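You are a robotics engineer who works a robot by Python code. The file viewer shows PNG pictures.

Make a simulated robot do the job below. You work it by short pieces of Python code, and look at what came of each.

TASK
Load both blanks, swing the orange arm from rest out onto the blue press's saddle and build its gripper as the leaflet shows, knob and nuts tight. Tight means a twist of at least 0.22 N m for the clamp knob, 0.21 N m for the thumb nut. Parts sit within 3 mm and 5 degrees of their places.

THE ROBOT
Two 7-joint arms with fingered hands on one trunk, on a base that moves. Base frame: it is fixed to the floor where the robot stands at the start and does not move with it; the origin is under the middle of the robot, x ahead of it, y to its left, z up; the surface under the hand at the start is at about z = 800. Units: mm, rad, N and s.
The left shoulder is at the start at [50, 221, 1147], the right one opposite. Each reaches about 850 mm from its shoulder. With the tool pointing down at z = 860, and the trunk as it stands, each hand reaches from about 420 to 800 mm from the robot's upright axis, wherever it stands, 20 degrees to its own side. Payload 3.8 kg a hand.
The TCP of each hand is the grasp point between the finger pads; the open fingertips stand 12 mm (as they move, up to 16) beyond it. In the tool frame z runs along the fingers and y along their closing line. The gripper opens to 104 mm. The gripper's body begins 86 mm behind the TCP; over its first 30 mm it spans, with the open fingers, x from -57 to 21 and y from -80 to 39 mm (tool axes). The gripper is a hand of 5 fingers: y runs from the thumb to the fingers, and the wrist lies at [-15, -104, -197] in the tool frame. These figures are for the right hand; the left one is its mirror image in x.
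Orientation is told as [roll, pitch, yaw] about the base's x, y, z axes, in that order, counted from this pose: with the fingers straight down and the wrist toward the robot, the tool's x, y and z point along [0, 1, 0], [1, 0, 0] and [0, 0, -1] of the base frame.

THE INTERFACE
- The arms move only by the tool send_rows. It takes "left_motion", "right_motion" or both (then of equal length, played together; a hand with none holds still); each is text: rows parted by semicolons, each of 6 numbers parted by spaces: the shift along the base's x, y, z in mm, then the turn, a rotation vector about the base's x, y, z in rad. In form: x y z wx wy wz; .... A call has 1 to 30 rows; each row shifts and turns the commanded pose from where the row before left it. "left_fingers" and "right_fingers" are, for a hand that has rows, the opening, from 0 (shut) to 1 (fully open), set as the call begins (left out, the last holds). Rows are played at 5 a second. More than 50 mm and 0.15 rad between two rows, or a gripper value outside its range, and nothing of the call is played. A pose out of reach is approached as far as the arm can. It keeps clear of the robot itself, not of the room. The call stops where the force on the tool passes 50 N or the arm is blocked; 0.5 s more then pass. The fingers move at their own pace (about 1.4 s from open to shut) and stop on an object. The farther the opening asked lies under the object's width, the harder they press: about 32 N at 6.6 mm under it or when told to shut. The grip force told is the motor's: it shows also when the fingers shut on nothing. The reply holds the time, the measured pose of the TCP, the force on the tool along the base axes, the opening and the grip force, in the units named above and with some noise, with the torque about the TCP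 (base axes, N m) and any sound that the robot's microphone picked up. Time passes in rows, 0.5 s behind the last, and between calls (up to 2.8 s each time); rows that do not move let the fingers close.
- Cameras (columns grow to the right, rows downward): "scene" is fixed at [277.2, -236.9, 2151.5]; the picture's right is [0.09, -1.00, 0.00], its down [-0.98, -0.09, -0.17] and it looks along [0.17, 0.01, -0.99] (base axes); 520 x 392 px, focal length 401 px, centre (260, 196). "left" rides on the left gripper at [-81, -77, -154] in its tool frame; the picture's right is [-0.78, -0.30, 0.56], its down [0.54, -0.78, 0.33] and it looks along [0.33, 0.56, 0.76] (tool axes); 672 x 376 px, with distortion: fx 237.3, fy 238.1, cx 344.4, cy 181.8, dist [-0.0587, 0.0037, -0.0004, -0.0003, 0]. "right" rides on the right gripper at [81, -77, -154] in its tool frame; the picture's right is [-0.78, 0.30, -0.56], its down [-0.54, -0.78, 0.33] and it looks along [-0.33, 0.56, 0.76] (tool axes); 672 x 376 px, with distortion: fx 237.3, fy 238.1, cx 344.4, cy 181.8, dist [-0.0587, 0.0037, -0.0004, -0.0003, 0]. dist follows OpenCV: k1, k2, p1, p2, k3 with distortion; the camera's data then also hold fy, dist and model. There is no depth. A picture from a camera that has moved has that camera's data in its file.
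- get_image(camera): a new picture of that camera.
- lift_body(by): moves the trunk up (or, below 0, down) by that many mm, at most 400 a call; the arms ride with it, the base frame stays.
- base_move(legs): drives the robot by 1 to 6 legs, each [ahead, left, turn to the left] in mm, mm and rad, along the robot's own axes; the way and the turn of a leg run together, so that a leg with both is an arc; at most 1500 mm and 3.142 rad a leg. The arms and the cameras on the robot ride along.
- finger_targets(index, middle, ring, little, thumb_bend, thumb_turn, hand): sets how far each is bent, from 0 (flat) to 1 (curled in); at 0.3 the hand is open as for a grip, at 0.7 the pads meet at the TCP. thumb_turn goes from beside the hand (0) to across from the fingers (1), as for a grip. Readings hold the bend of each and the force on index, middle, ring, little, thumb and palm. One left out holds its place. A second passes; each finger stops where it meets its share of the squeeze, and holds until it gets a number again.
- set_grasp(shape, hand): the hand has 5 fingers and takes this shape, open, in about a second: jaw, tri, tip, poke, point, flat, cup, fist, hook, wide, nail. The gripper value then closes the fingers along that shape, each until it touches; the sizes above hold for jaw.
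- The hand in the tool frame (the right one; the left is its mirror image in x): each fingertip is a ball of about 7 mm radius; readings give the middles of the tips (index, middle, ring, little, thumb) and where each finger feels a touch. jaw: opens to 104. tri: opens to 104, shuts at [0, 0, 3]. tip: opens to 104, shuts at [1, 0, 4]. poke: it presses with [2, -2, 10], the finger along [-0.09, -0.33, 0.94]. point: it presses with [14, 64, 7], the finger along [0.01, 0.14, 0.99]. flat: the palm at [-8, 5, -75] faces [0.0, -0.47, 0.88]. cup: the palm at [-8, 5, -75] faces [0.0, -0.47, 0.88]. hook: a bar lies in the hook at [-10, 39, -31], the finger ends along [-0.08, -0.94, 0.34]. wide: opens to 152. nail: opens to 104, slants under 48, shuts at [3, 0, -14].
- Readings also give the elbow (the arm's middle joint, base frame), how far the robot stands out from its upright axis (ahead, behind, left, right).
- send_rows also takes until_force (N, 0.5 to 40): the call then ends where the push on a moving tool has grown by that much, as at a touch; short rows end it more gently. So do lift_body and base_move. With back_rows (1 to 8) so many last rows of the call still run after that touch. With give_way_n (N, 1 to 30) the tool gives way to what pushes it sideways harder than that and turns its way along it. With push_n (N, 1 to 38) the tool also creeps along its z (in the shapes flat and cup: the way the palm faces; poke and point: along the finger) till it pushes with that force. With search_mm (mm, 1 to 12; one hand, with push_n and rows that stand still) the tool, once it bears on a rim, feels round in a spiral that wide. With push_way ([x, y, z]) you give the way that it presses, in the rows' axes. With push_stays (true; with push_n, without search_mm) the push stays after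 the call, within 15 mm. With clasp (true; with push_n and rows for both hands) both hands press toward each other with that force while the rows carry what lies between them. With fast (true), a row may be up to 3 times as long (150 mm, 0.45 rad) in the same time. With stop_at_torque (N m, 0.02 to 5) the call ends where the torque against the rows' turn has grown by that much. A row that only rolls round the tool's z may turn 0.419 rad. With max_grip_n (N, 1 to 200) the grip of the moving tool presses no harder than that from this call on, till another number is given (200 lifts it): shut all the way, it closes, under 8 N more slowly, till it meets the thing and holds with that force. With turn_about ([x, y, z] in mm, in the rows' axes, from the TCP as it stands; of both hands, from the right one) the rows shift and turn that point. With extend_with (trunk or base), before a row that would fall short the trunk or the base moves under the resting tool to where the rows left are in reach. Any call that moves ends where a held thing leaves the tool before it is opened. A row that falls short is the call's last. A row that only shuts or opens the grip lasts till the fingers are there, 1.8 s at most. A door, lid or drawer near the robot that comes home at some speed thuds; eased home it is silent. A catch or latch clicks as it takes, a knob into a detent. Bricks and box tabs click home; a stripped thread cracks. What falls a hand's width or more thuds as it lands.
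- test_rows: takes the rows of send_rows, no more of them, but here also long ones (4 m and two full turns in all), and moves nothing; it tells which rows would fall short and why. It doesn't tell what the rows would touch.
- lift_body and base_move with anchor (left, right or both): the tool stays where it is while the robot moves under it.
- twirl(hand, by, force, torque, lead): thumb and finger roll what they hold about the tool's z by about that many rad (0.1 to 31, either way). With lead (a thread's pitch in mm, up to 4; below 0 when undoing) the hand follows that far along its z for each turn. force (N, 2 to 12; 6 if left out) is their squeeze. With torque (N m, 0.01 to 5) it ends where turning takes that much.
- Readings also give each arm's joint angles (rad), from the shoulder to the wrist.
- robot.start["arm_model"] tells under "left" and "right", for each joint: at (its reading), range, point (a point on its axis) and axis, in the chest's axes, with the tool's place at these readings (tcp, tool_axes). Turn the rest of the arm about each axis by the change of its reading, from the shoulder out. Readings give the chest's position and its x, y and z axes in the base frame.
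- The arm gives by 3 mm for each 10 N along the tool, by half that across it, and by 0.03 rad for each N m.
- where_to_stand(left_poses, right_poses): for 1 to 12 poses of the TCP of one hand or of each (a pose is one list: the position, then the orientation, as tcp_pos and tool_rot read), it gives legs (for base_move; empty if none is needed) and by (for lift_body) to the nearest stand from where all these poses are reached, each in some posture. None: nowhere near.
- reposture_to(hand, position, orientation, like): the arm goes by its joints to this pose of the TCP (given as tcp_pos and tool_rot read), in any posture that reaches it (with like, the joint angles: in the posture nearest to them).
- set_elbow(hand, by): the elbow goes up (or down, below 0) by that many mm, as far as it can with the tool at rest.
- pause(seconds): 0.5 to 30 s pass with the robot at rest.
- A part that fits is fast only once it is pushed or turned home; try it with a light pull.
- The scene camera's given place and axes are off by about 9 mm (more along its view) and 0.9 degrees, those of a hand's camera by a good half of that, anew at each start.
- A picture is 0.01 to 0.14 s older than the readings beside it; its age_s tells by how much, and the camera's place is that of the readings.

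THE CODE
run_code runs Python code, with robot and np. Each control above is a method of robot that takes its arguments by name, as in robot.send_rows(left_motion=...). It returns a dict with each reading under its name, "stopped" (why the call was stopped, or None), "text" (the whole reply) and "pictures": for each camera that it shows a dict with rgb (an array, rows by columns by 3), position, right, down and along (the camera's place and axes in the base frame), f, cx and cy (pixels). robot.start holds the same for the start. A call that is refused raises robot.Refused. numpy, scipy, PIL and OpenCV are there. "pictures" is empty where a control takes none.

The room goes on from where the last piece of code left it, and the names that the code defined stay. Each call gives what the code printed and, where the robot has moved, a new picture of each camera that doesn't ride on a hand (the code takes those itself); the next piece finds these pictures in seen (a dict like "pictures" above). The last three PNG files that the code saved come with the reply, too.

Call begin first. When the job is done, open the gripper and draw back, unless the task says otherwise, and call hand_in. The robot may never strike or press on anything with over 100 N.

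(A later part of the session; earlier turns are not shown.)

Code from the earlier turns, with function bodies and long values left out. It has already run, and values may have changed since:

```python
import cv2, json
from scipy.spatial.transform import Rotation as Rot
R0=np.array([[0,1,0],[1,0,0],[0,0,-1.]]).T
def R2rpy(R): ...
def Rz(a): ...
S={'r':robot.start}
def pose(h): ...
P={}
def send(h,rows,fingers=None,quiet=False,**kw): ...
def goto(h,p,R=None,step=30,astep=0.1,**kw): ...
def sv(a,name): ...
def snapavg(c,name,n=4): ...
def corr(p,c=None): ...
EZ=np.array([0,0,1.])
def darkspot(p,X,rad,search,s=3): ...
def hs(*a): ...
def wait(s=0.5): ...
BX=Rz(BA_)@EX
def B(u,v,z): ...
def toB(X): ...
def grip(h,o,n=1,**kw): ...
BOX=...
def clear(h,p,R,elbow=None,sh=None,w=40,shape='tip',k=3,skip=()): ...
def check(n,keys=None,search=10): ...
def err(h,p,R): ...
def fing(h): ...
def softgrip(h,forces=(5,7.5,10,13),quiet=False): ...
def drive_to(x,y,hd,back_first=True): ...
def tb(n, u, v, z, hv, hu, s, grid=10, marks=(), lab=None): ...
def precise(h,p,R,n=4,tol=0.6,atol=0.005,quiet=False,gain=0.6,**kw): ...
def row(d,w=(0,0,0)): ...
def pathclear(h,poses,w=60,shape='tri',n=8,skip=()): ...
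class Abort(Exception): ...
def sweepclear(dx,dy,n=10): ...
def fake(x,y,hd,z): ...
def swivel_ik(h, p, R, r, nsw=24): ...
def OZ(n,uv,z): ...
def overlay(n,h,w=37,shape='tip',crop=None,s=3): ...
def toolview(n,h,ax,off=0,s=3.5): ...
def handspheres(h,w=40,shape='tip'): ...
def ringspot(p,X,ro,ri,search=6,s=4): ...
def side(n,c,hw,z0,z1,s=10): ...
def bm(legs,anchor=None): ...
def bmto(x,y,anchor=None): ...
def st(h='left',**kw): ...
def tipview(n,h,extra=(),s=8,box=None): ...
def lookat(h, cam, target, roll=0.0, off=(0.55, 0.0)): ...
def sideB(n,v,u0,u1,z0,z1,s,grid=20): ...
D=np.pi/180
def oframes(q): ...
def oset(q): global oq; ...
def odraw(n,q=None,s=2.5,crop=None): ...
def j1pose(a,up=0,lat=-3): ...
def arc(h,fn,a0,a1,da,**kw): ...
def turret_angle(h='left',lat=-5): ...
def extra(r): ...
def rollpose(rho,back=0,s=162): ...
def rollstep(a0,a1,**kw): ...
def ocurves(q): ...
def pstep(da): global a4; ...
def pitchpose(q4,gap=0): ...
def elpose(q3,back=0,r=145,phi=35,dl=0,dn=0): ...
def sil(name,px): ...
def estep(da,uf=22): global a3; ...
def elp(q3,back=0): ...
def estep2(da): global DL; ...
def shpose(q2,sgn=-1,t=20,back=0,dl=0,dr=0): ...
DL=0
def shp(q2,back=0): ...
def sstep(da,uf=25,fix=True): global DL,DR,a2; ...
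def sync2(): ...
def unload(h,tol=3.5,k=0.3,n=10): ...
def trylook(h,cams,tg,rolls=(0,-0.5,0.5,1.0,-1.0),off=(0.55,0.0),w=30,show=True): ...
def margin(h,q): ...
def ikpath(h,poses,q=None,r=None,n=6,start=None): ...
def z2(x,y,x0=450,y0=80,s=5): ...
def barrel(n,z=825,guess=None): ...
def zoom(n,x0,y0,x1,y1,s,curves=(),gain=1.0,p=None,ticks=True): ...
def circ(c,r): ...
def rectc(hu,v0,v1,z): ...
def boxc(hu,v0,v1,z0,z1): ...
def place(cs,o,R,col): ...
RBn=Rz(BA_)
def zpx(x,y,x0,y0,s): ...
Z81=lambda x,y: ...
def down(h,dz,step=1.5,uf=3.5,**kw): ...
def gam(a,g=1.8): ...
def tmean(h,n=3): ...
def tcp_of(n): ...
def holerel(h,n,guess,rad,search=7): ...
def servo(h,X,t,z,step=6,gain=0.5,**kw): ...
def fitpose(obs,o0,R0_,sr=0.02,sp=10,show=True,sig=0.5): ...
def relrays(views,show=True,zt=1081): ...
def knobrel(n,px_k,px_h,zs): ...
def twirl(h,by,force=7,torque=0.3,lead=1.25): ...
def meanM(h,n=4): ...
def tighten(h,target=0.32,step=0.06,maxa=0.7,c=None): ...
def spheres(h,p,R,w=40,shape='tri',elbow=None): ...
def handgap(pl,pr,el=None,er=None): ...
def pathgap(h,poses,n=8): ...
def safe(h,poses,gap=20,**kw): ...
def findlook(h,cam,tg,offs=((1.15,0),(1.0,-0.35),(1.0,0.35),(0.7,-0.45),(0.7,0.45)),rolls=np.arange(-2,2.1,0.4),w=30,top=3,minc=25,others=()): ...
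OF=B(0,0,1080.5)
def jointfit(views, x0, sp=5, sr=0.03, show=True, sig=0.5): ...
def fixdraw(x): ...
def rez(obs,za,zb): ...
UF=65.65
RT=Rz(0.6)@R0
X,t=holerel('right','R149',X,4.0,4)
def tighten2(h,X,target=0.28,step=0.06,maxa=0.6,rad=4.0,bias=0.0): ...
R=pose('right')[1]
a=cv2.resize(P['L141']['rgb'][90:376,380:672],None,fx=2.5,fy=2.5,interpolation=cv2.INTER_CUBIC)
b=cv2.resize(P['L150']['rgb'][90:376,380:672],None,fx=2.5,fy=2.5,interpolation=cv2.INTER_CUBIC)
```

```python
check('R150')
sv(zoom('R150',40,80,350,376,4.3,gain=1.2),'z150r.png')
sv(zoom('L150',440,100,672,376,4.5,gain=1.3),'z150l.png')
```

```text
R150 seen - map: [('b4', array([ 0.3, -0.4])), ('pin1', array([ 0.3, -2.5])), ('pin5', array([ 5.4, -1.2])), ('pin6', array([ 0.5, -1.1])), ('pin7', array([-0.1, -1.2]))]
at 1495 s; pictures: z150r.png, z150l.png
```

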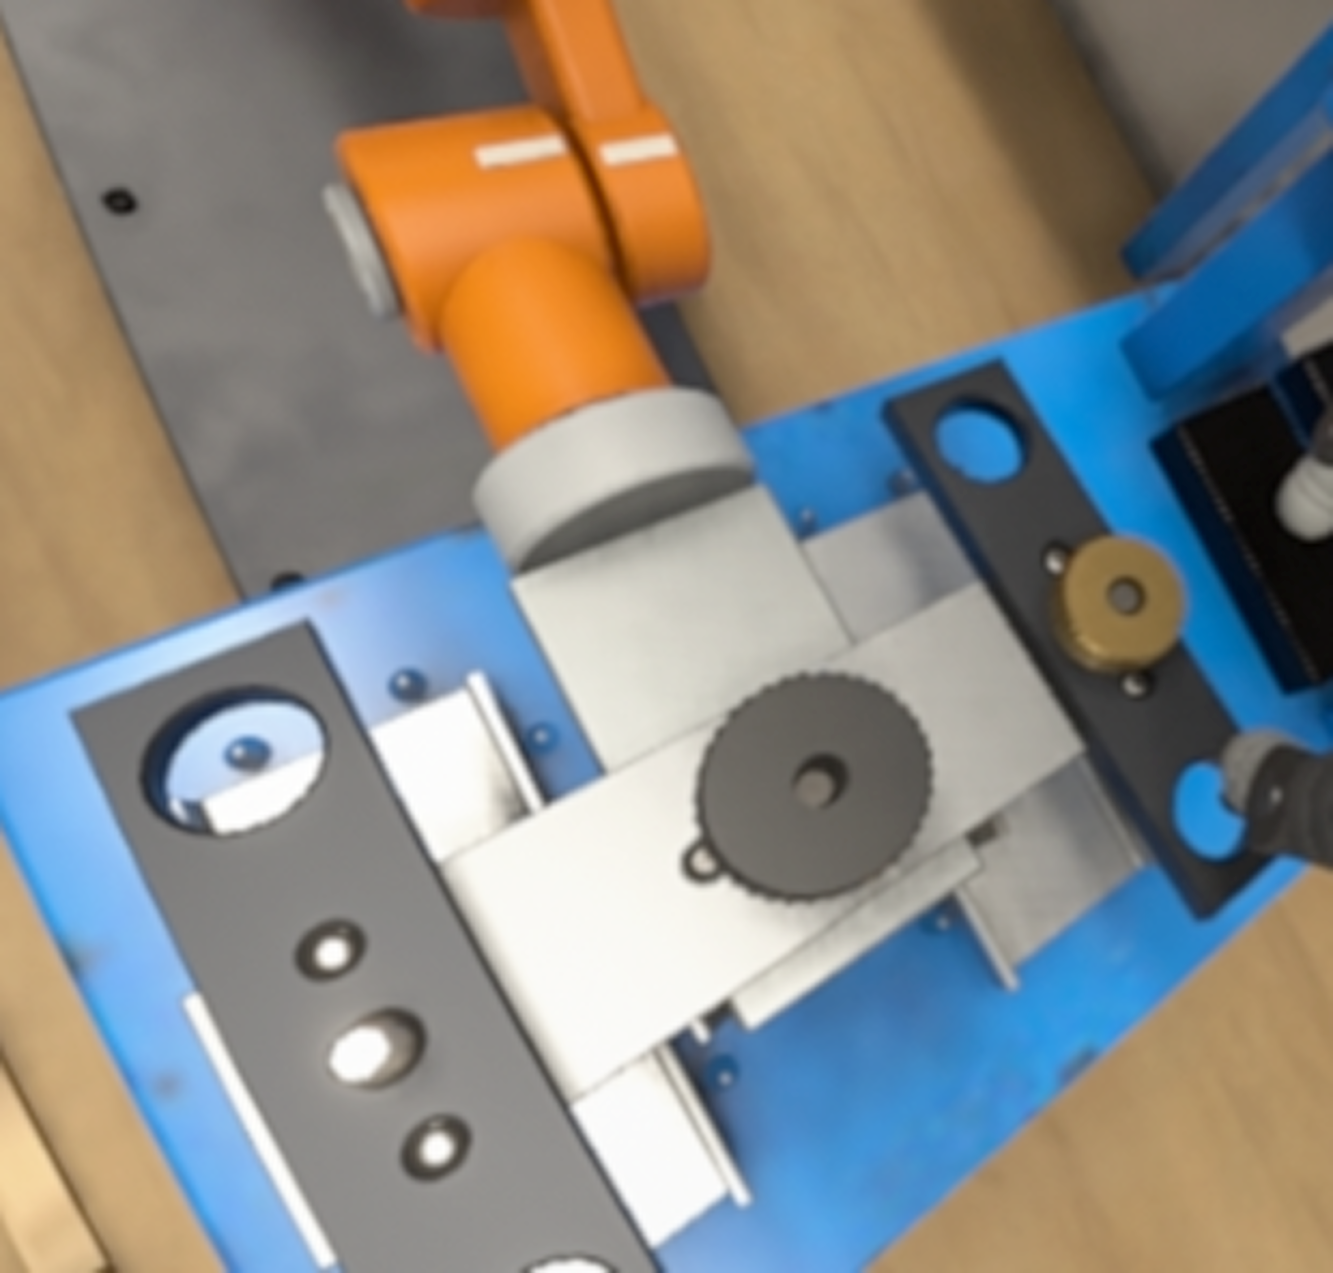

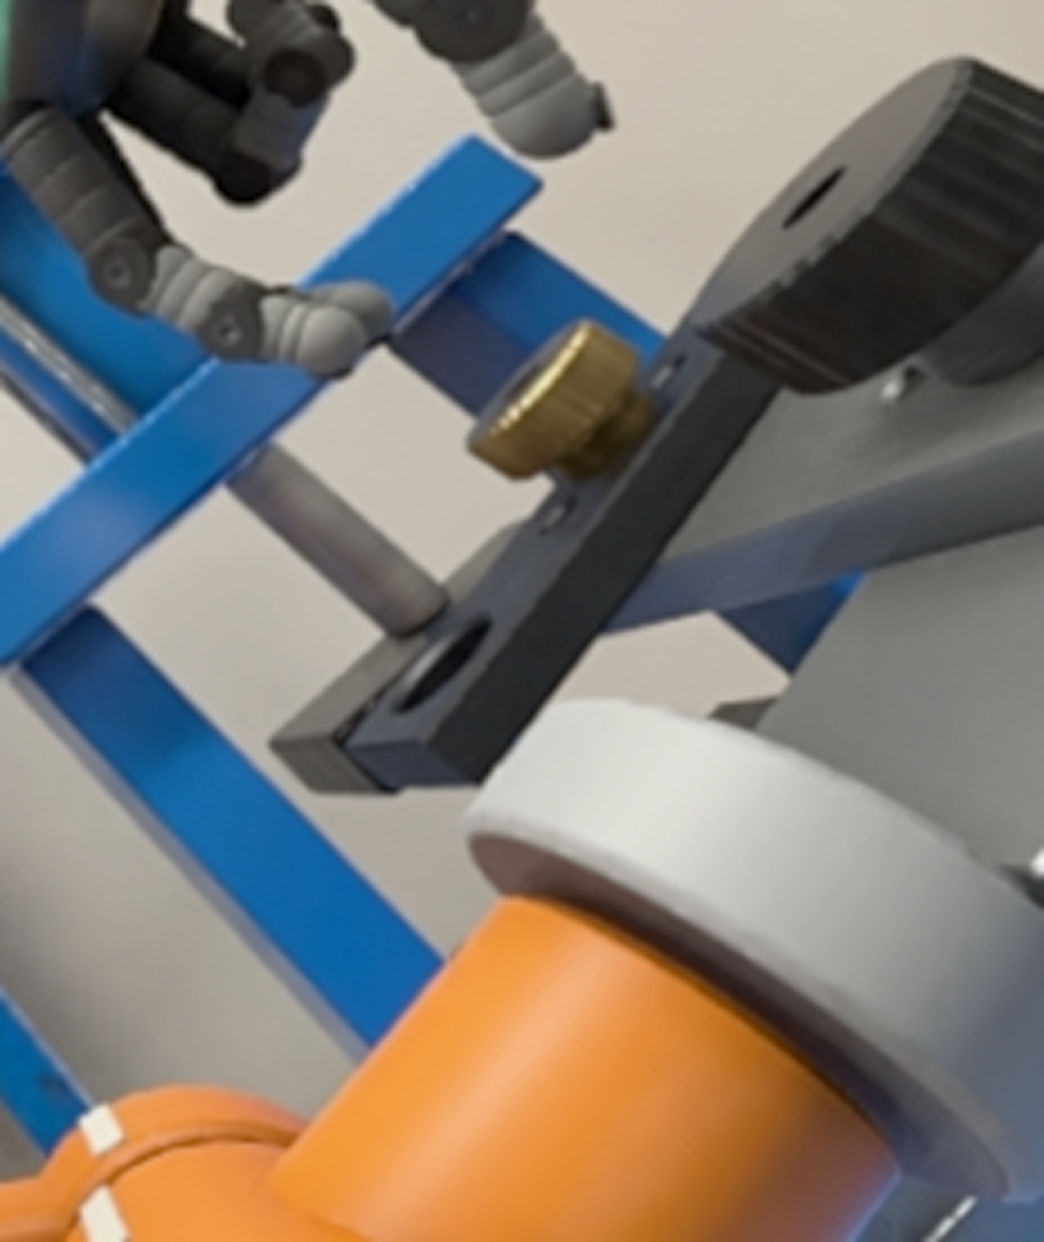

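```python
zr=(40,80,4.3); zl=(440,100,4.5)
obs=[('R150',l,zpx(*px,*zr)) for l,px in [((-UF-14.5,64,8),(71,713)),((-UF+14.5,64,8),(305,622)),((-UF,47.5,8),(234,762)),((-UF,16,8),(331,950)),((-UF,-16,8),(436,1147)),((0,0,24),(821,779)),((-18,0,0),(704,862)),((UF+14.5,64,8),(1003,360)),((UF-14.5,64,8),(895,400)),((UF,47.5,8),(983,438)),((UF,0,24),(1126,595)),((UF-14.5,-64,8),(1218,912))]]
obs+=[('L150',l,zpx(*px,*zl)) for l,px in [((0,0,24),(813,197)),((UF,47.5,8),(442,665)),((UF+14.5,64,8),(345,741)),((UF-14.5,64,8),(432,741)),((UF,16,8),(556,513)),((UF,-16,8),(668,372))]]
og,Rg=fitpose(obs,OF,RBn,sr=0.2,sp=20)
rv=Rot.from_matrix(RBn.T@Rg).as_rotvec(); print('rot about u,v,z (deg)',rv/D)
def grippose(q):
    F=oframes(q); return F['wr']+F['d3']*140+F['n']*(OF[2]-1071.4),np.array([-F['w'],-F['d3'],F['n']]).T
print(toB(grippose([0,55,-75,20,0])[0]),np.round(RBn.T@grippose([0,55,-75,20,0])[1],2))
```

```text
bench [  -1.49    8.6  1082.81] +- [0.09 0.09 0.17] rot(mrad) [-131.7   -10.11   10.08] res [ 1.1  0.9  0.4  0.9  1.2  0.5 -0.2  0.4 -0.8  0.3 -1.   0.7  0.1 -0.   0.2 -0.  -1.4  0.7  0.7  0.8 -0.2  1.1 -1.7  2.4 -2.2  0.8  0.2 -0.  -0.1
  1.1 -2.7 -0.   0.5  1.1 -0.3  0.7]
rot about u,v,z (deg) [-7.5  -1.03  0.58]
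[   0.      0.11 1080.45] [[-1.  0.  0.]
 [-0.  1.  0.]
 [ 0.  0.  1.]]
at 1495 s; pictures: none, as the robot has not moved
```

```python
oset([0,55,-79.4,31.9,0])
def elq(q3,back=0,r=150,phi=36): return elpose(q3,back-4,r=r,phi=phi,dl=-1+DL,dn=1)
DL=2.0
BOX['railN']=([-82,-56,1074],[-52,74,1102])
p0=elq(-79.4,70); print(toB(p0[0]),R2rpy(p0[1]),clear('left',*elq(-79.4),w=60,shape='tri',k=5,skip=('o_fore',)),handgap(elq(-79.4),pose('right')))
safe('right',[(B(10,-20,1175),Rz(0.8)@R0)],w=38)
p,R=pose('left'); safe('left',[(p+np.array([-50,30,30]),R)],w=30)
grip('left',0.62,n=4)
safe('left',[p0,elq(-79.4,30)],w=66,minc=5)
snapavg('left','L151'); snapavg('right','R151')
sv(odraw('L151',s=2),'L151.png'); sv(odraw('R151',s=2),'R151.png'); print(S['r']['left_joint angles'])
```

```text
[ -30.78  194.29 1119.8 ] [ 0.66 -0.83 -0.58] [(37, 'o_wr', 'thumb'), (50, 'o_link', 'thumb'), (64, 'railN', 'cam'), (65, 'o_el', 'knuckle'), (78, 'o_up', 'knuckle')] (166, 'finger', 'finger')
hand gap (113, 'finger', 'finger')
right [ 516.1 -470.5 1174.3] elbow [161.9, -692.0, 1303.1] [(67, 'knob', 'finger'), (73, 'o_stud', 'finger')]
hand gap (118, 'finger', 'finger')
left [ 514.8 -259.4 1217. ] elbow [166.6, 125.9, 1155.9] [(79, 'o_fore', 'thumb'), (93, 'o_el', 'wrist')]
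hand gap (145, 'finger', 'finger')
left [ 487.1 -253.6 1119.3] elbow [178.1, 74.5, 1123.1] [(58, 'o_fore', 'finger'), (61, 'o_wr', 'thumb')]
left [ 521.6 -244.8 1098.3] elbow [179.4, 73.8, 1124.7] [(25, 'o_fore', 'knuckle'), (43, 'o_wr', 'thumb')]
[0.749, 0.52, -1.227, 1.888, -0.691, -1.192, 1.058]
at 1502 s; pictures: scene, L151.png, R151.png
```

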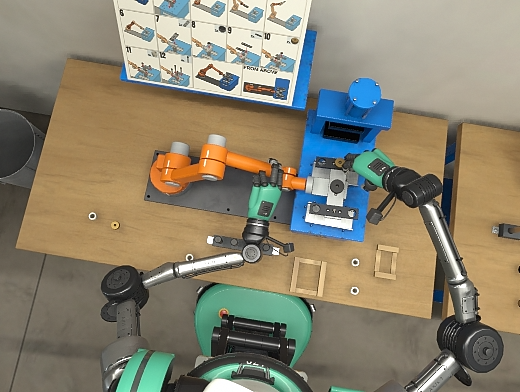

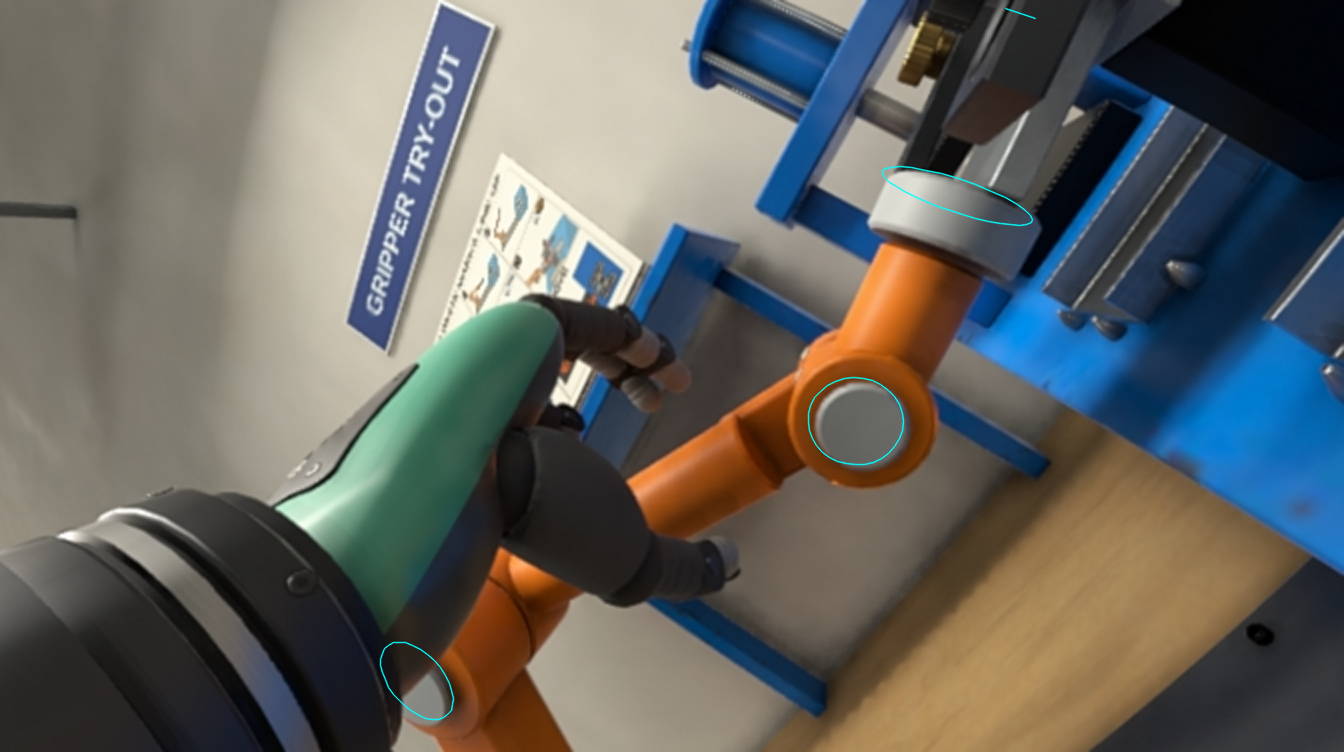

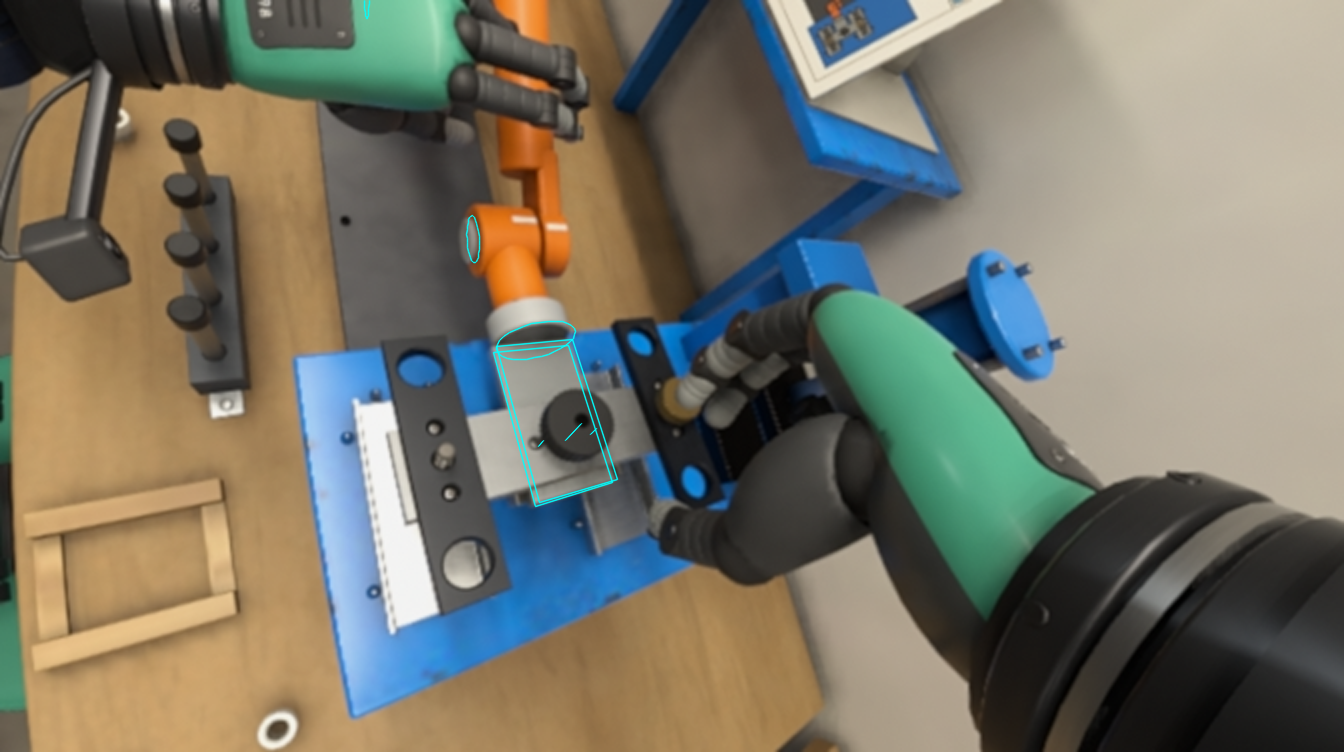

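```python
DL=0.0
r=goto('left',*elq(-79.7),step=6,until_force=4); wait(0.5); fing('left')
grip('left',0.45,n=3)
def cancel_l(tol=1.5):
    global DL
    for i in range(4):
        r=wait(0.6); f=np.array(r['left_mean force'])@BX
        if abs(f)<tol: break
        d=float(np.clip(f*0.6,-2.5,2.5)); send('left',[np.r_[BX*d,0,0,0]],quiet=True); DL+=d
    return r
for g in (5,9,14,19,25,32):
    r=grip('left',0.0,n=2,max_grip_n=g); r=cancel_l(); print(g,'DL',round(DL,1),'F',RBn.T@r['left_mean force'],r['left_width'],r['left_finger forces'],r.get('left_touch'))
    if r['left_width']<12: break
```

```text
t=1503.4 left pos [542.4, -239.1, 1082.9] rot [0.666, -0.835, -0.582] F [0.1, -0.7, 0.3] M [-0.01, 0.0, 0.01] w 64.9 g 0.1 stop: None left joints allow a turn about the tool's z of=[4.712, -1.92]
left w 64.9 g 0.0 ff [0.1, 0.1, 0.0, 0.0, 0.0, 0.1] tips [[-9.5, 38.4, 3.9], [9.0, 38.8, 3.7], [0.2, -40.1, 2.8]] F [0.08, -0.15, 0.1] M [-0.03, 0.0, 0.05]
5 DL 0.0 F [1.24 1.85 0.05] 28.6 [3.2, 1.5, 0.0, 0.0, 4.5, 0.0] [[-10.9, 21.9, -5.8], [9.4, 14.8, 2.3], None, None, [-0.1, -19.5, -1.7]]
9 DL 0.9 F [ 0.85  3.75 -0.04] 27.4 [5.0, 3.1, 0.0, 0.1, 9.1, 0.0] [[-10.6, 21.8, -5.0], [8.5, 14.8, 1.7], None, None, [-1.0, -19.1, -1.7]]
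14 DL 0.9 F [1.26 4.47 0.06] 26.4 [6.6, 5.7, 0.0, 0.1, 13.6, 0.0] [[-11.1, 21.8, -5.7], [9.2, 13.6, 2.5], None, None, [-0.3, -19.1, -2.5]]
19 DL 3.2 F [0.58 5.77 0.03] 25.8 [9.2, 6.4, 0.0, 0.0, 18.1, 0.0] [[-11.6, 22.1, -7.9], [8.8, 13.4, 0.9], None, None, [-0.2, -17.5, -3.9]]
25 DL 3.2 F [ 0.98  6.1  -0.09] 23.2 [11.4, 8.9, 0.0, 0.1, 23.8, 0.1] [[-12.3, 22.7, -9.6], [8.4, 13.2, -0.1], None, None, [0.3, -18.1, -4.0]]
32 DL 3.2 F [ 0.74  6.11 -0.64] 22.3 [16.3, 11.8, 0.0, 0.0, 30.8, 0.0] [[-11.1, 23.4, -10.2], [9.4, 13.0, 0.1], None, None, [0.1, -18.0, -4.9]]
at 1516 s; pictures: scene
```

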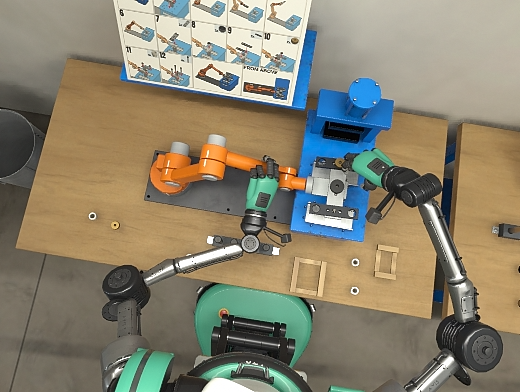

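```python
F=oframes([0,55,-77.5,26,0])
def lstep(d,rot=0.0):
    global DL
    r=send('left',[np.r_[F['n2']*d/3,-F['l']*rot/3]]*3,quiet=True); s=r['stopped']; ex=extra(r); r=wait(0.6)
    M=np.array([F['d2'],F['l'],F['n2']]); f=M@r['left_mean force']
    print('F(d2,l,n2)',f,'t',toB(pose('left')[0]),'w',r['left_width'],'ff',r['left_finger forces'],s or '',ex or '')
    if abs(f[1])>2.0 and not s:
        dd=float(np.clip(f[1]*0.5,-2.5,2.5)); send('left',[np.r_[BX*dd,0,0,0]],quiet=True); DL+=dd
    return f,s
for d in (5,5,5,4):
    f,s=lstep(d)
    if s or abs(f[2])>33: break
snapavg('right','R152'); sv(odraw('R152',s=4,crop=(170,70,400,330)),'R152.png')
```

```text
F(d2,l,n2) [-5.1  -0.49 -9.05] t [  27.92  215.27 1079.7 ] w 22.5 ff [14.6, 11.6, 0.0, 0.0, 33.7, 0.0]  
F(d2,l,n2) [ -4.28  -0.64 -14.49] t [  27.25  213.12 1080.6 ] w 21.8 ff [15.2, 9.9, 0.0, 0.1, 35.9, 0.0]  
F(d2,l,n2) [ -3.74   0.04 -19.05] t [  30.24  213.3  1081.9 ] w 21.8 ff [14.1, 9.8, 0.0, 0.1, 37.4, 0.0]  
F(d2,l,n2) [ -3.42  -0.34 -23.88] t [  30.13  213.5  1083.2 ] w 21.5 ff [13.4, 10.1, 0.0, 0.1, 39.5, 0.1]
at 1521 s; pictures: scene, R152.png
```

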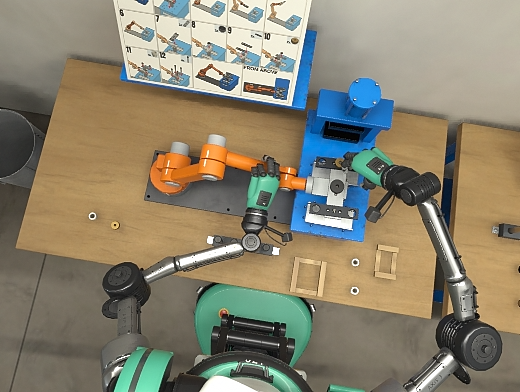

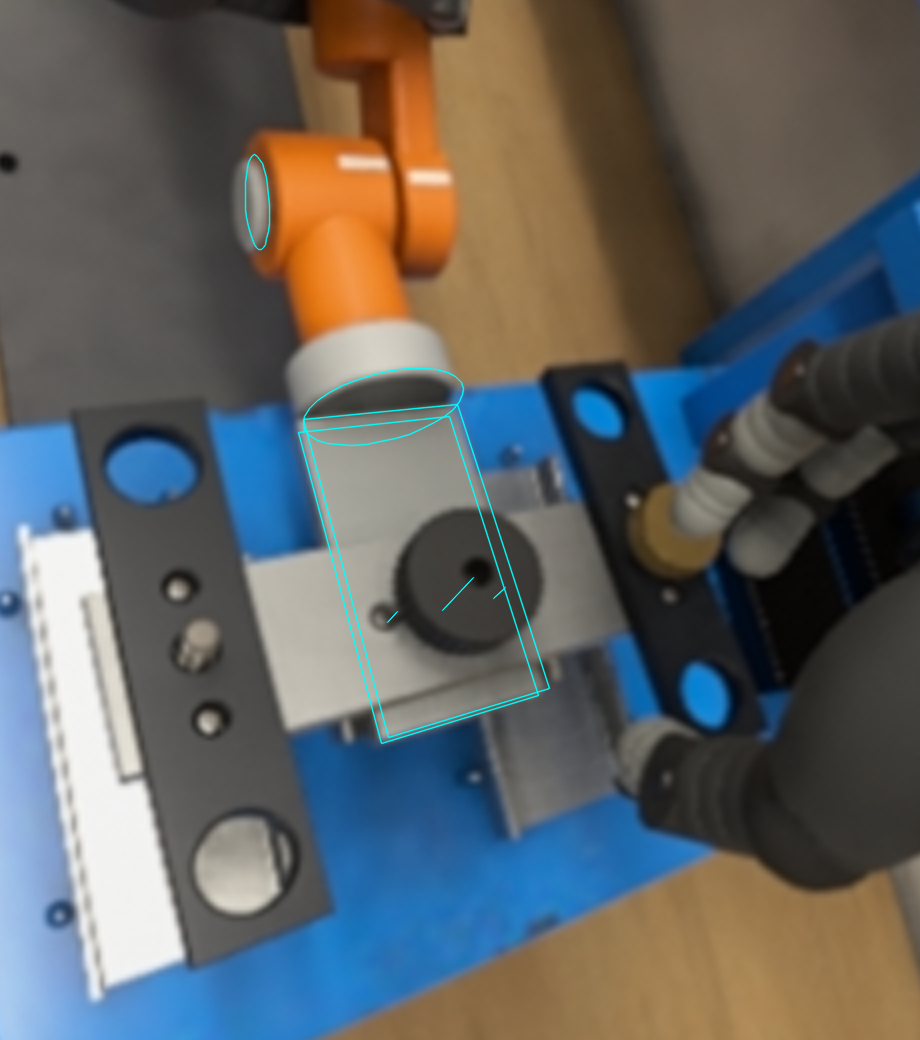

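```python
for d in (4,3,3,2.5):
    f,s=lstep(d,rot=0.003)
    if s or abs(f[2])>39: break
snapavg('right','R153'); snapavg('left','L153'); sv(hs(odraw('R153',s=3,crop=(170,70,400,330)),odraw('L153',s=2.2,crop=(330,0,672,300))),'R153.png')
```

```text
F(d2,l,n2) [ -3.64  -1.84 -29.3 ] t [  30.4   212.41 1083.2 ] w 21.2 ff [12.2, 9.5, 0.1, 0.0, 41.3, 0.0]  
F(d2,l,n2) [ -3.09  -1.18 -31.85] t [  31.19  212.56 1084.2 ] w 20.7 ff [11.6, 9.3, 0.0, 0.0, 42.3, 0.1]  
F(d2,l,n2) [ -1.25  -2.11 -40.51] t [  30.76  213.03 1086.2 ] w 20.5 ff [10.6, 8.6, 0.0, 0.0, 43.5, 0.1]
at 1526 s; pictures: scene, R153.png
```

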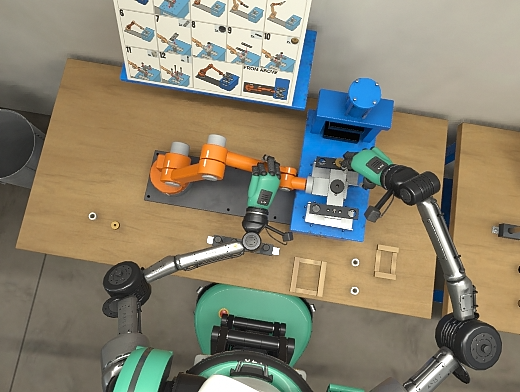

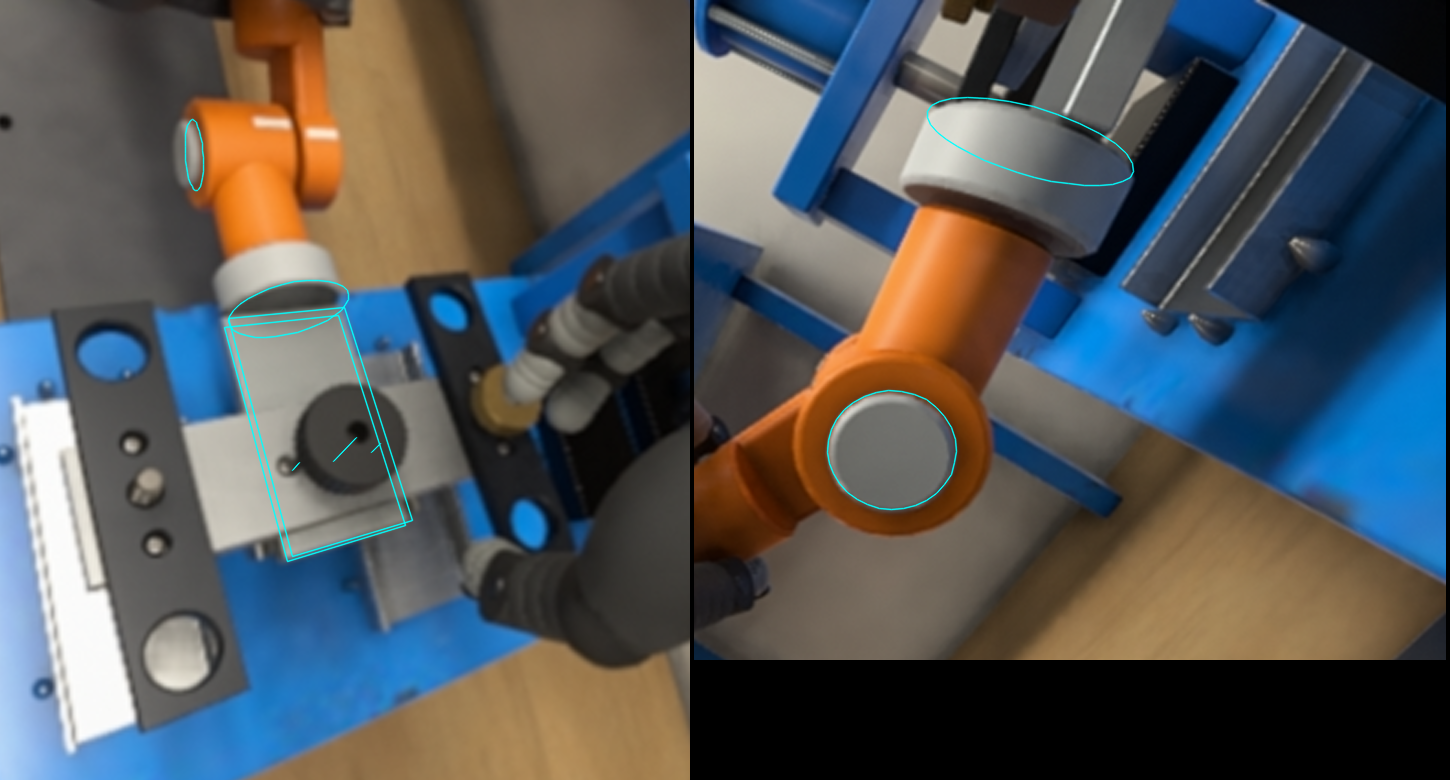

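```python
for d in (1.5,1.5,1.5,1.5):
    f,s=lstep(d,rot=0.005)
    if s or np.linalg.norm(f)>45.5: break
snapavg('right','R154'); snapavg('left','L154'); sv(hs(odraw('R154',s=3,crop=(170,70,400,330)),odraw('L154',s=2.2,crop=(330,0,672,300))),'R154.png')
```

```text
F(d2,l,n2) [ -0.33   0.77 -41.6 ] t [  31.55  211.48 1086.3 ] w 20.4 ff [10.4, 9.2, 0.1, 0.1, 43.6, 0.0]  
F(d2,l,n2) [ -0.93  -0.35 -41.82] t [  31.75  211.49 1086.2 ] w 20.4 ff [10.4, 9.1, 0.1, 0.0, 43.5, 0.0]  
F(d2,l,n2) [ -0.95  -0.15 -41.68] t [  31.61  210.58 1088.8 ] w 20.3 ff [10.1, 8.9, 0.1, 0.1, 43.8, 0.0]  
F(d2,l,n2) [ -1.63  -0.17 -42.21] t [  31.04  210.04 1089.4 ] w 20.3 ff [10.2, 8.8, 0.0, 0.0, 44.1, 0.1]
at 1532 s; pictures: scene, R154.png
```

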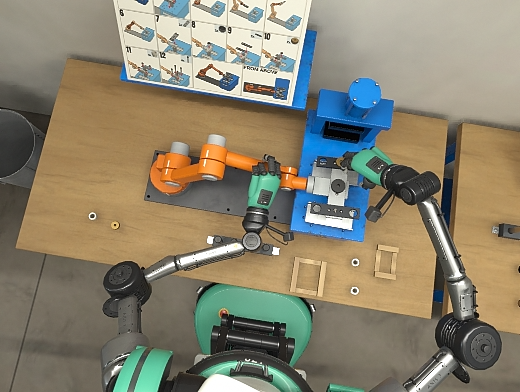

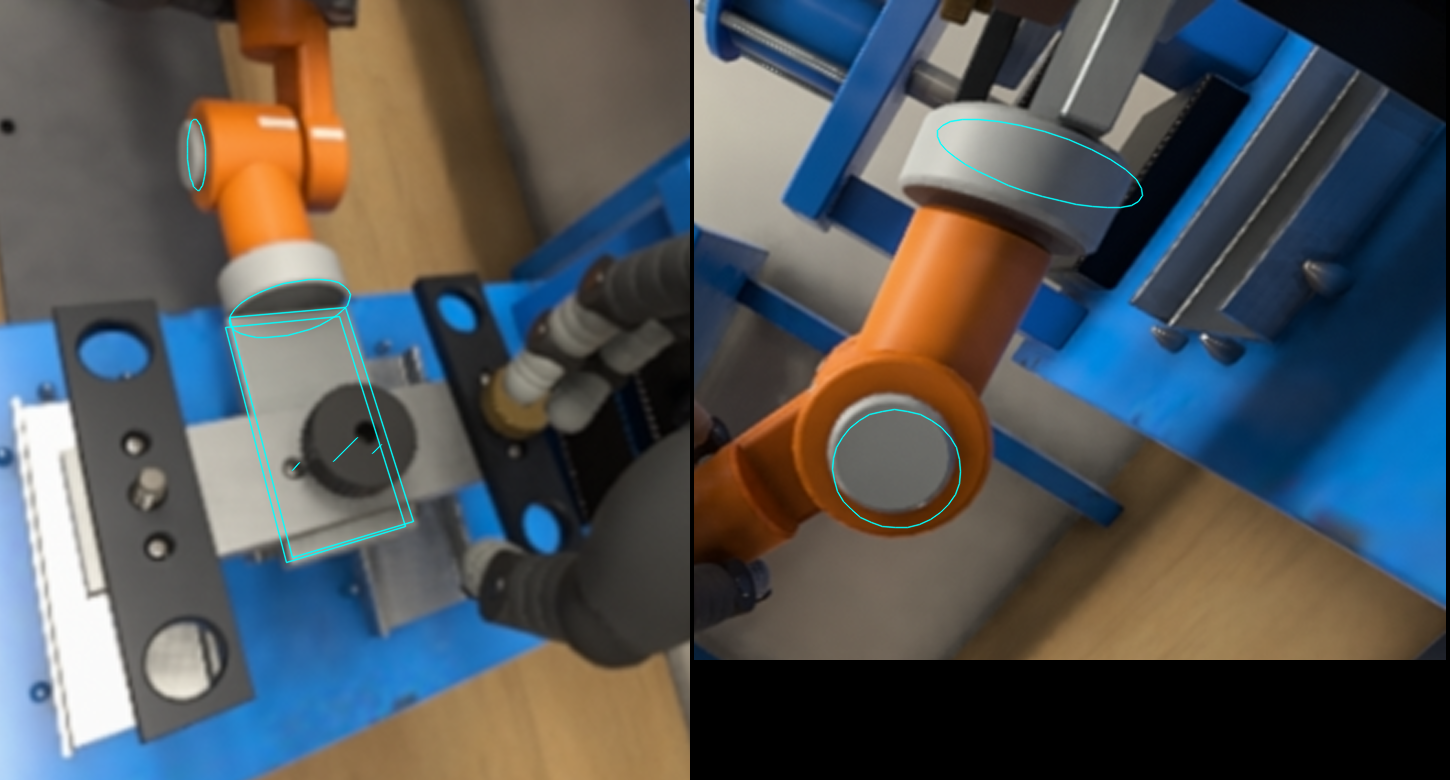

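```python
send('left',[np.r_[F['d2']*2.5,0,0,0]],quiet=True)
for d in (1.8,1.8,1.5,1.3,1.2,1.2,1.2):
    f,s=lstep(d,rot=d/150)
    if s or abs(f[2])>44.0: break
oset([0,55,-75,31.9,0])
snapavg('right','R155'); snapavg('left','L155'); sv(hs(odraw('R155',s=3,crop=(170,70,400,330)),odraw('L155',s=2.2,crop=(330,0,672,300))),'R155.png')
```

```text
F(d2,l,n2) [ -4.76  -0.97 -41.81] t [  30.71  208.92 1091.2 ] w 20.3 ff [9.9, 8.3, 0.0, 0.0, 44.5, 0.0]  
F(d2,l,n2) [ -3.6   -1.11 -41.91] t [  31.53  208.57 1093.3 ] w 20.3 ff [9.8, 7.8, 0.0, 0.1, 44.9, 0.0]  
F(d2,l,n2) [ -3.68  -1.38 -42.05] t [  31.36  208.06 1095.  ] w 20.3 ff [9.4, 7.7, 0.1, 0.0, 45.1, 0.0]  
F(d2,l,n2) [ -3.8   -1.18 -41.88] t [  31.97  207.9  1095.7 ] w 20.3 ff [9.3, 7.5, 0.1, 0.1, 45.3, 0.0]  
F(d2,l,n2) [ -3.56  -1.71 -41.53] t [  30.74  205.12 1097.7 ] w 20.3 ff [6.3, 6.5, 0.0, 0.1, 46.6, 0.0]  
F(d2,l,n2) [ -4.06  -1.42 -41.55] t [  31.41  205.56 1098.6 ] w 19.9 ff [5.7, 6.7, 0.0, 0.0, 46.8, 0.0]  
F(d2,l,n2) [ -4.39  -1.44 -41.77] t [  31.32  205.35 1099.  ] w 19.9 ff [6.1, 6.8, 0.1, 0.0, 46.9, 0.0]
at 1543 s; pictures: scene, R155.png
```

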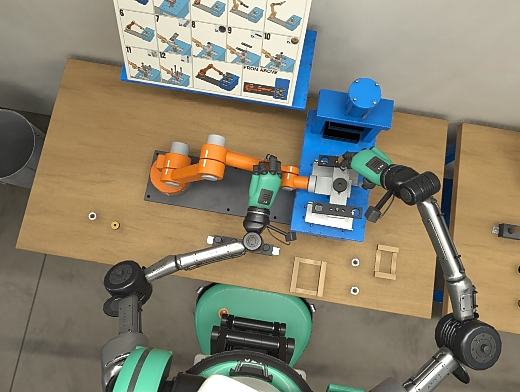

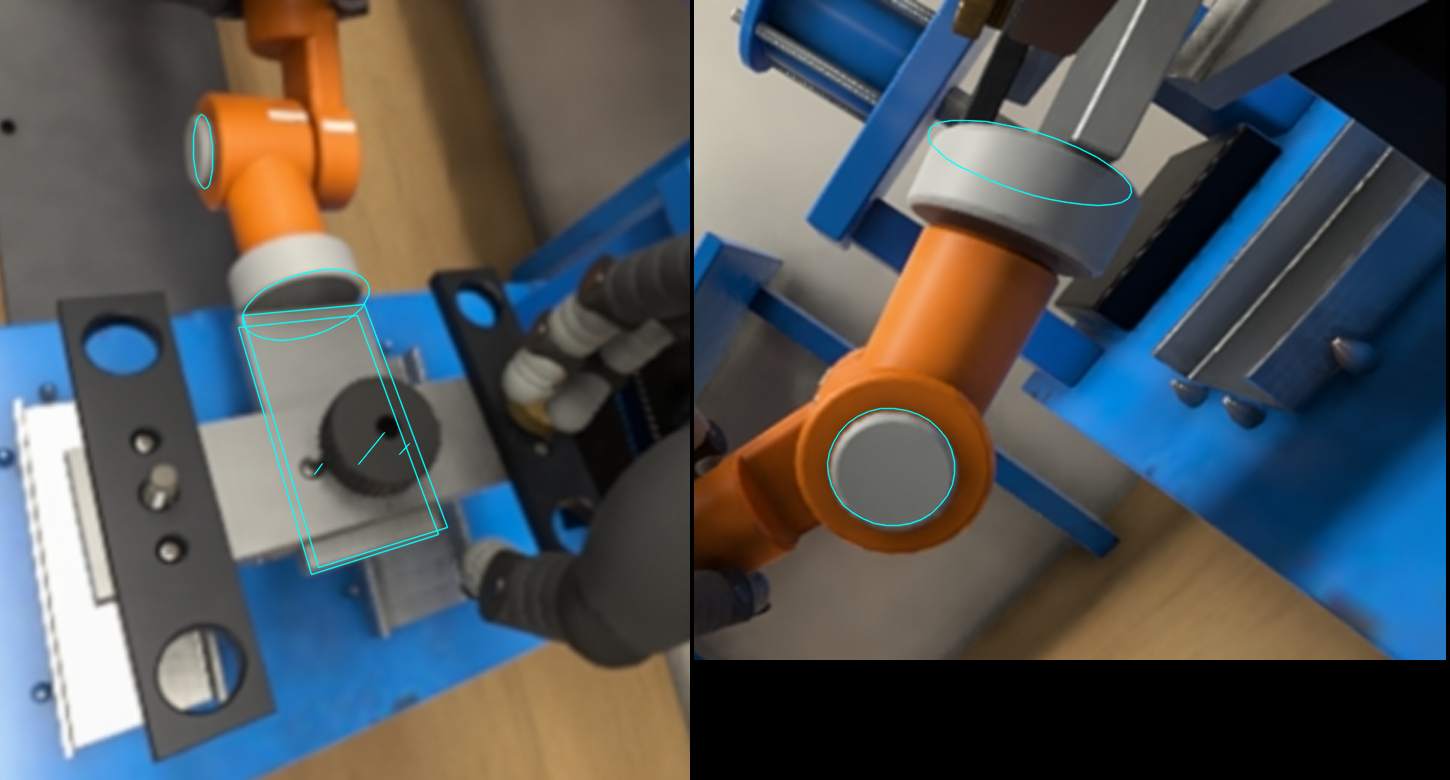

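```python
for d in (1.2,1.2,1.2,1.0):
    f,s=lstep(d,rot=0.002)
    if s or abs(f[2])>43.7 or S['r']['left_finger forces'][0]<3: break
snapavg('right','R156'); snapavg('left','L156'); sv(hs(odraw('R156',s=3,crop=(170,70,400,330)),odraw('L156',s=2.2,crop=(330,0,672,300))),'R156.png'); fing('left')
```

```text
F(d2,l,n2) [ -3.85  -1.52 -43.61] t [  30.2   205.69 1100.9 ] w 19.7 ff [5.6, 6.4, 0.0, 0.1, 47.5, 0.1]  
F(d2,l,n2) [ -4.11  -2.15 -43.99] t [  30.31  205.59 1101.1 ] w 19.7 ff [5.4, 6.3, 0.1, 0.0, 47.5, 0.0]  
left w 19.7 g 31.5 ff [5.9, 6.6, 0.1, 0.1, 47.2, 0.1] tips [[-6.4, 8.1, -0.1], [8.4, 8.7, 0.7], [1.4, -32.8, 3.8]] F [2.4, 20.7, -40.3] M [-0.02, -0.66, -0.34] left_touch=[[-6.9, 5.6, -1.3], [8.4, 3.8, -0.7], None, None, [0.7, -30.4, -3.8]]
at 1546 s; pictures: scene, R156.png
```

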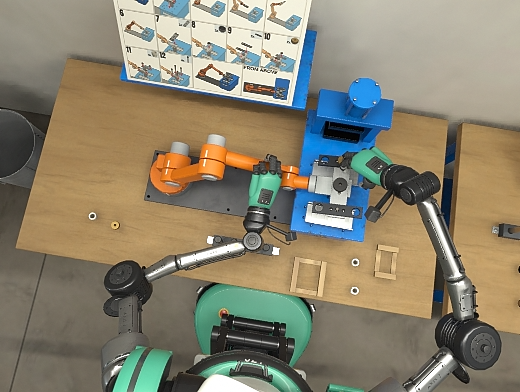

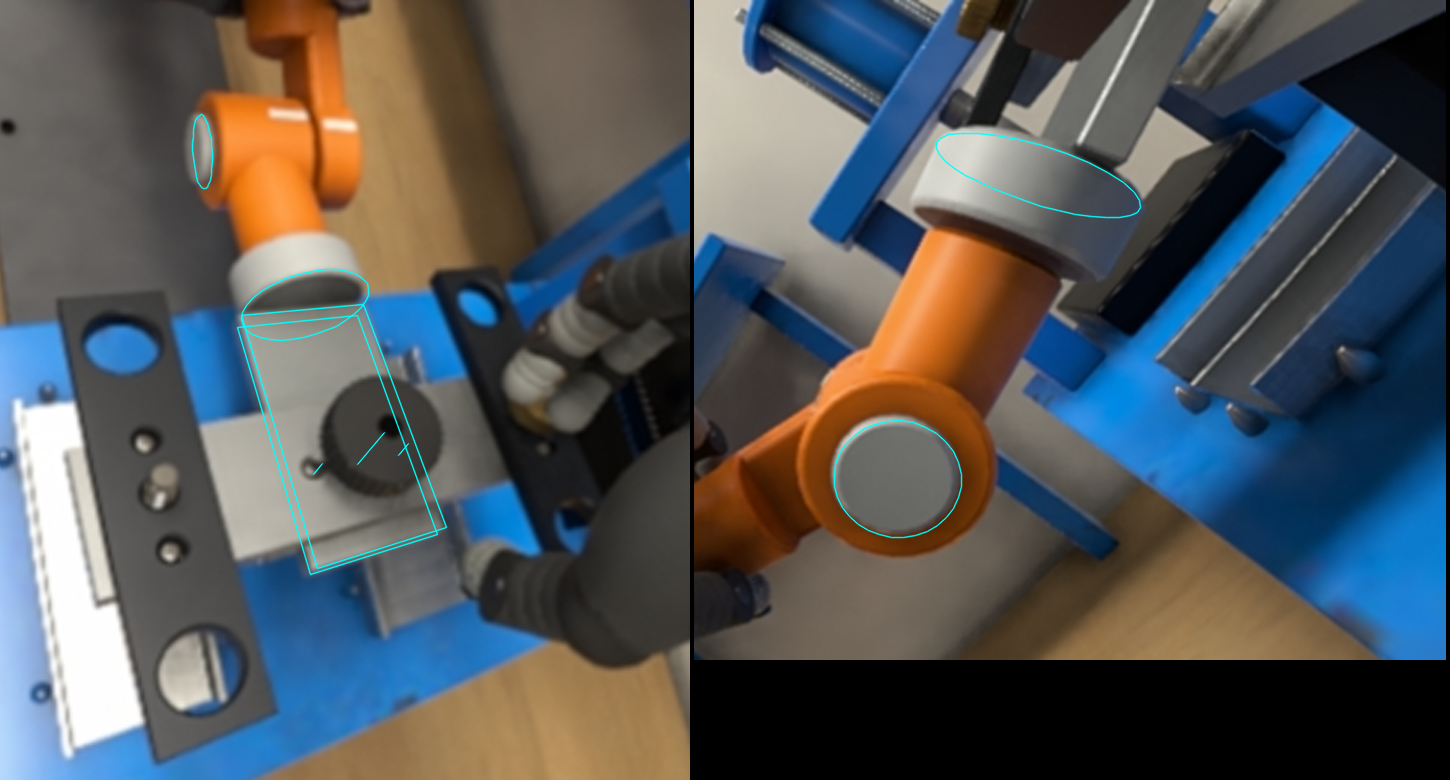

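```python
def lread():
    r=wait(0.6); M=np.array([F['d2'],F['l'],F['n2']]); f=M@r['left_mean force']; print('F(d2,l,n2)',f,toB(pose('left')[0])); return f
for i in range(5):
    send('left',[np.r_[-F['n2']*1.5,0,0,0]]*2,quiet=True); f=lread()
    if abs(f[2])<30: break
snapavg('right','R157')
for i in range(6):
    send('left',[np.r_[BX*1.3,0,0,0]],quiet=True); f=lread()
    if f[1]<-6.5: break
snapavg('right','R158'); check('R158')
sv(hs(odraw('R157',s=3,crop=(170,70,400,330)),odraw('R158',s=3,crop=(170,70,400,330))),'R158.png')
```

```text
F(d2,l,n2) [ -4.46   1.22 -39.02] [  29.99  205.77 1100.9 ]
F(d2,l,n2) [ -4.4    1.23 -35.28] [  29.88  206.07 1100.9 ]
F(d2,l,n2) [ -6.27   1.79 -31.15] [  30.97  206.13 1099.3 ]
F(d2,l,n2) [ -5.54   1.28 -27.99] [  30.66  206.31 1098.9 ]
F(d2,l,n2) [ -5.46  -0.03 -28.17] [  30.67  206.21 1098.8 ]
F(d2,l,n2) [ -5.4   -2.17 -28.42] [  31.17  206.24 1099.1 ]
F(d2,l,n2) [ -5.61  -3.84 -28.71] [  31.37  206.16 1099.  ]
F(d2,l,n2) [ -5.54  -4.72 -28.48] [  32.03  205.29 1100.1 ]
F(d2,l,n2) [ -5.69  -5.75 -28.96] [  32.67  204.63 1099.5 ]
F(d2,l,n2) [ -5.58  -7.93 -28.97] [  32.87  204.54 1099.5 ]
R158 seen - map: [('b4', array([-1., -0.])), ('pin7', array([-1.3, -0.6])), ('pin8', array([ 0.2, -0.5])), ('pin11', array([-0.2, -0.2]))]
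at 1557 s; pictures: scene, R158.png
```

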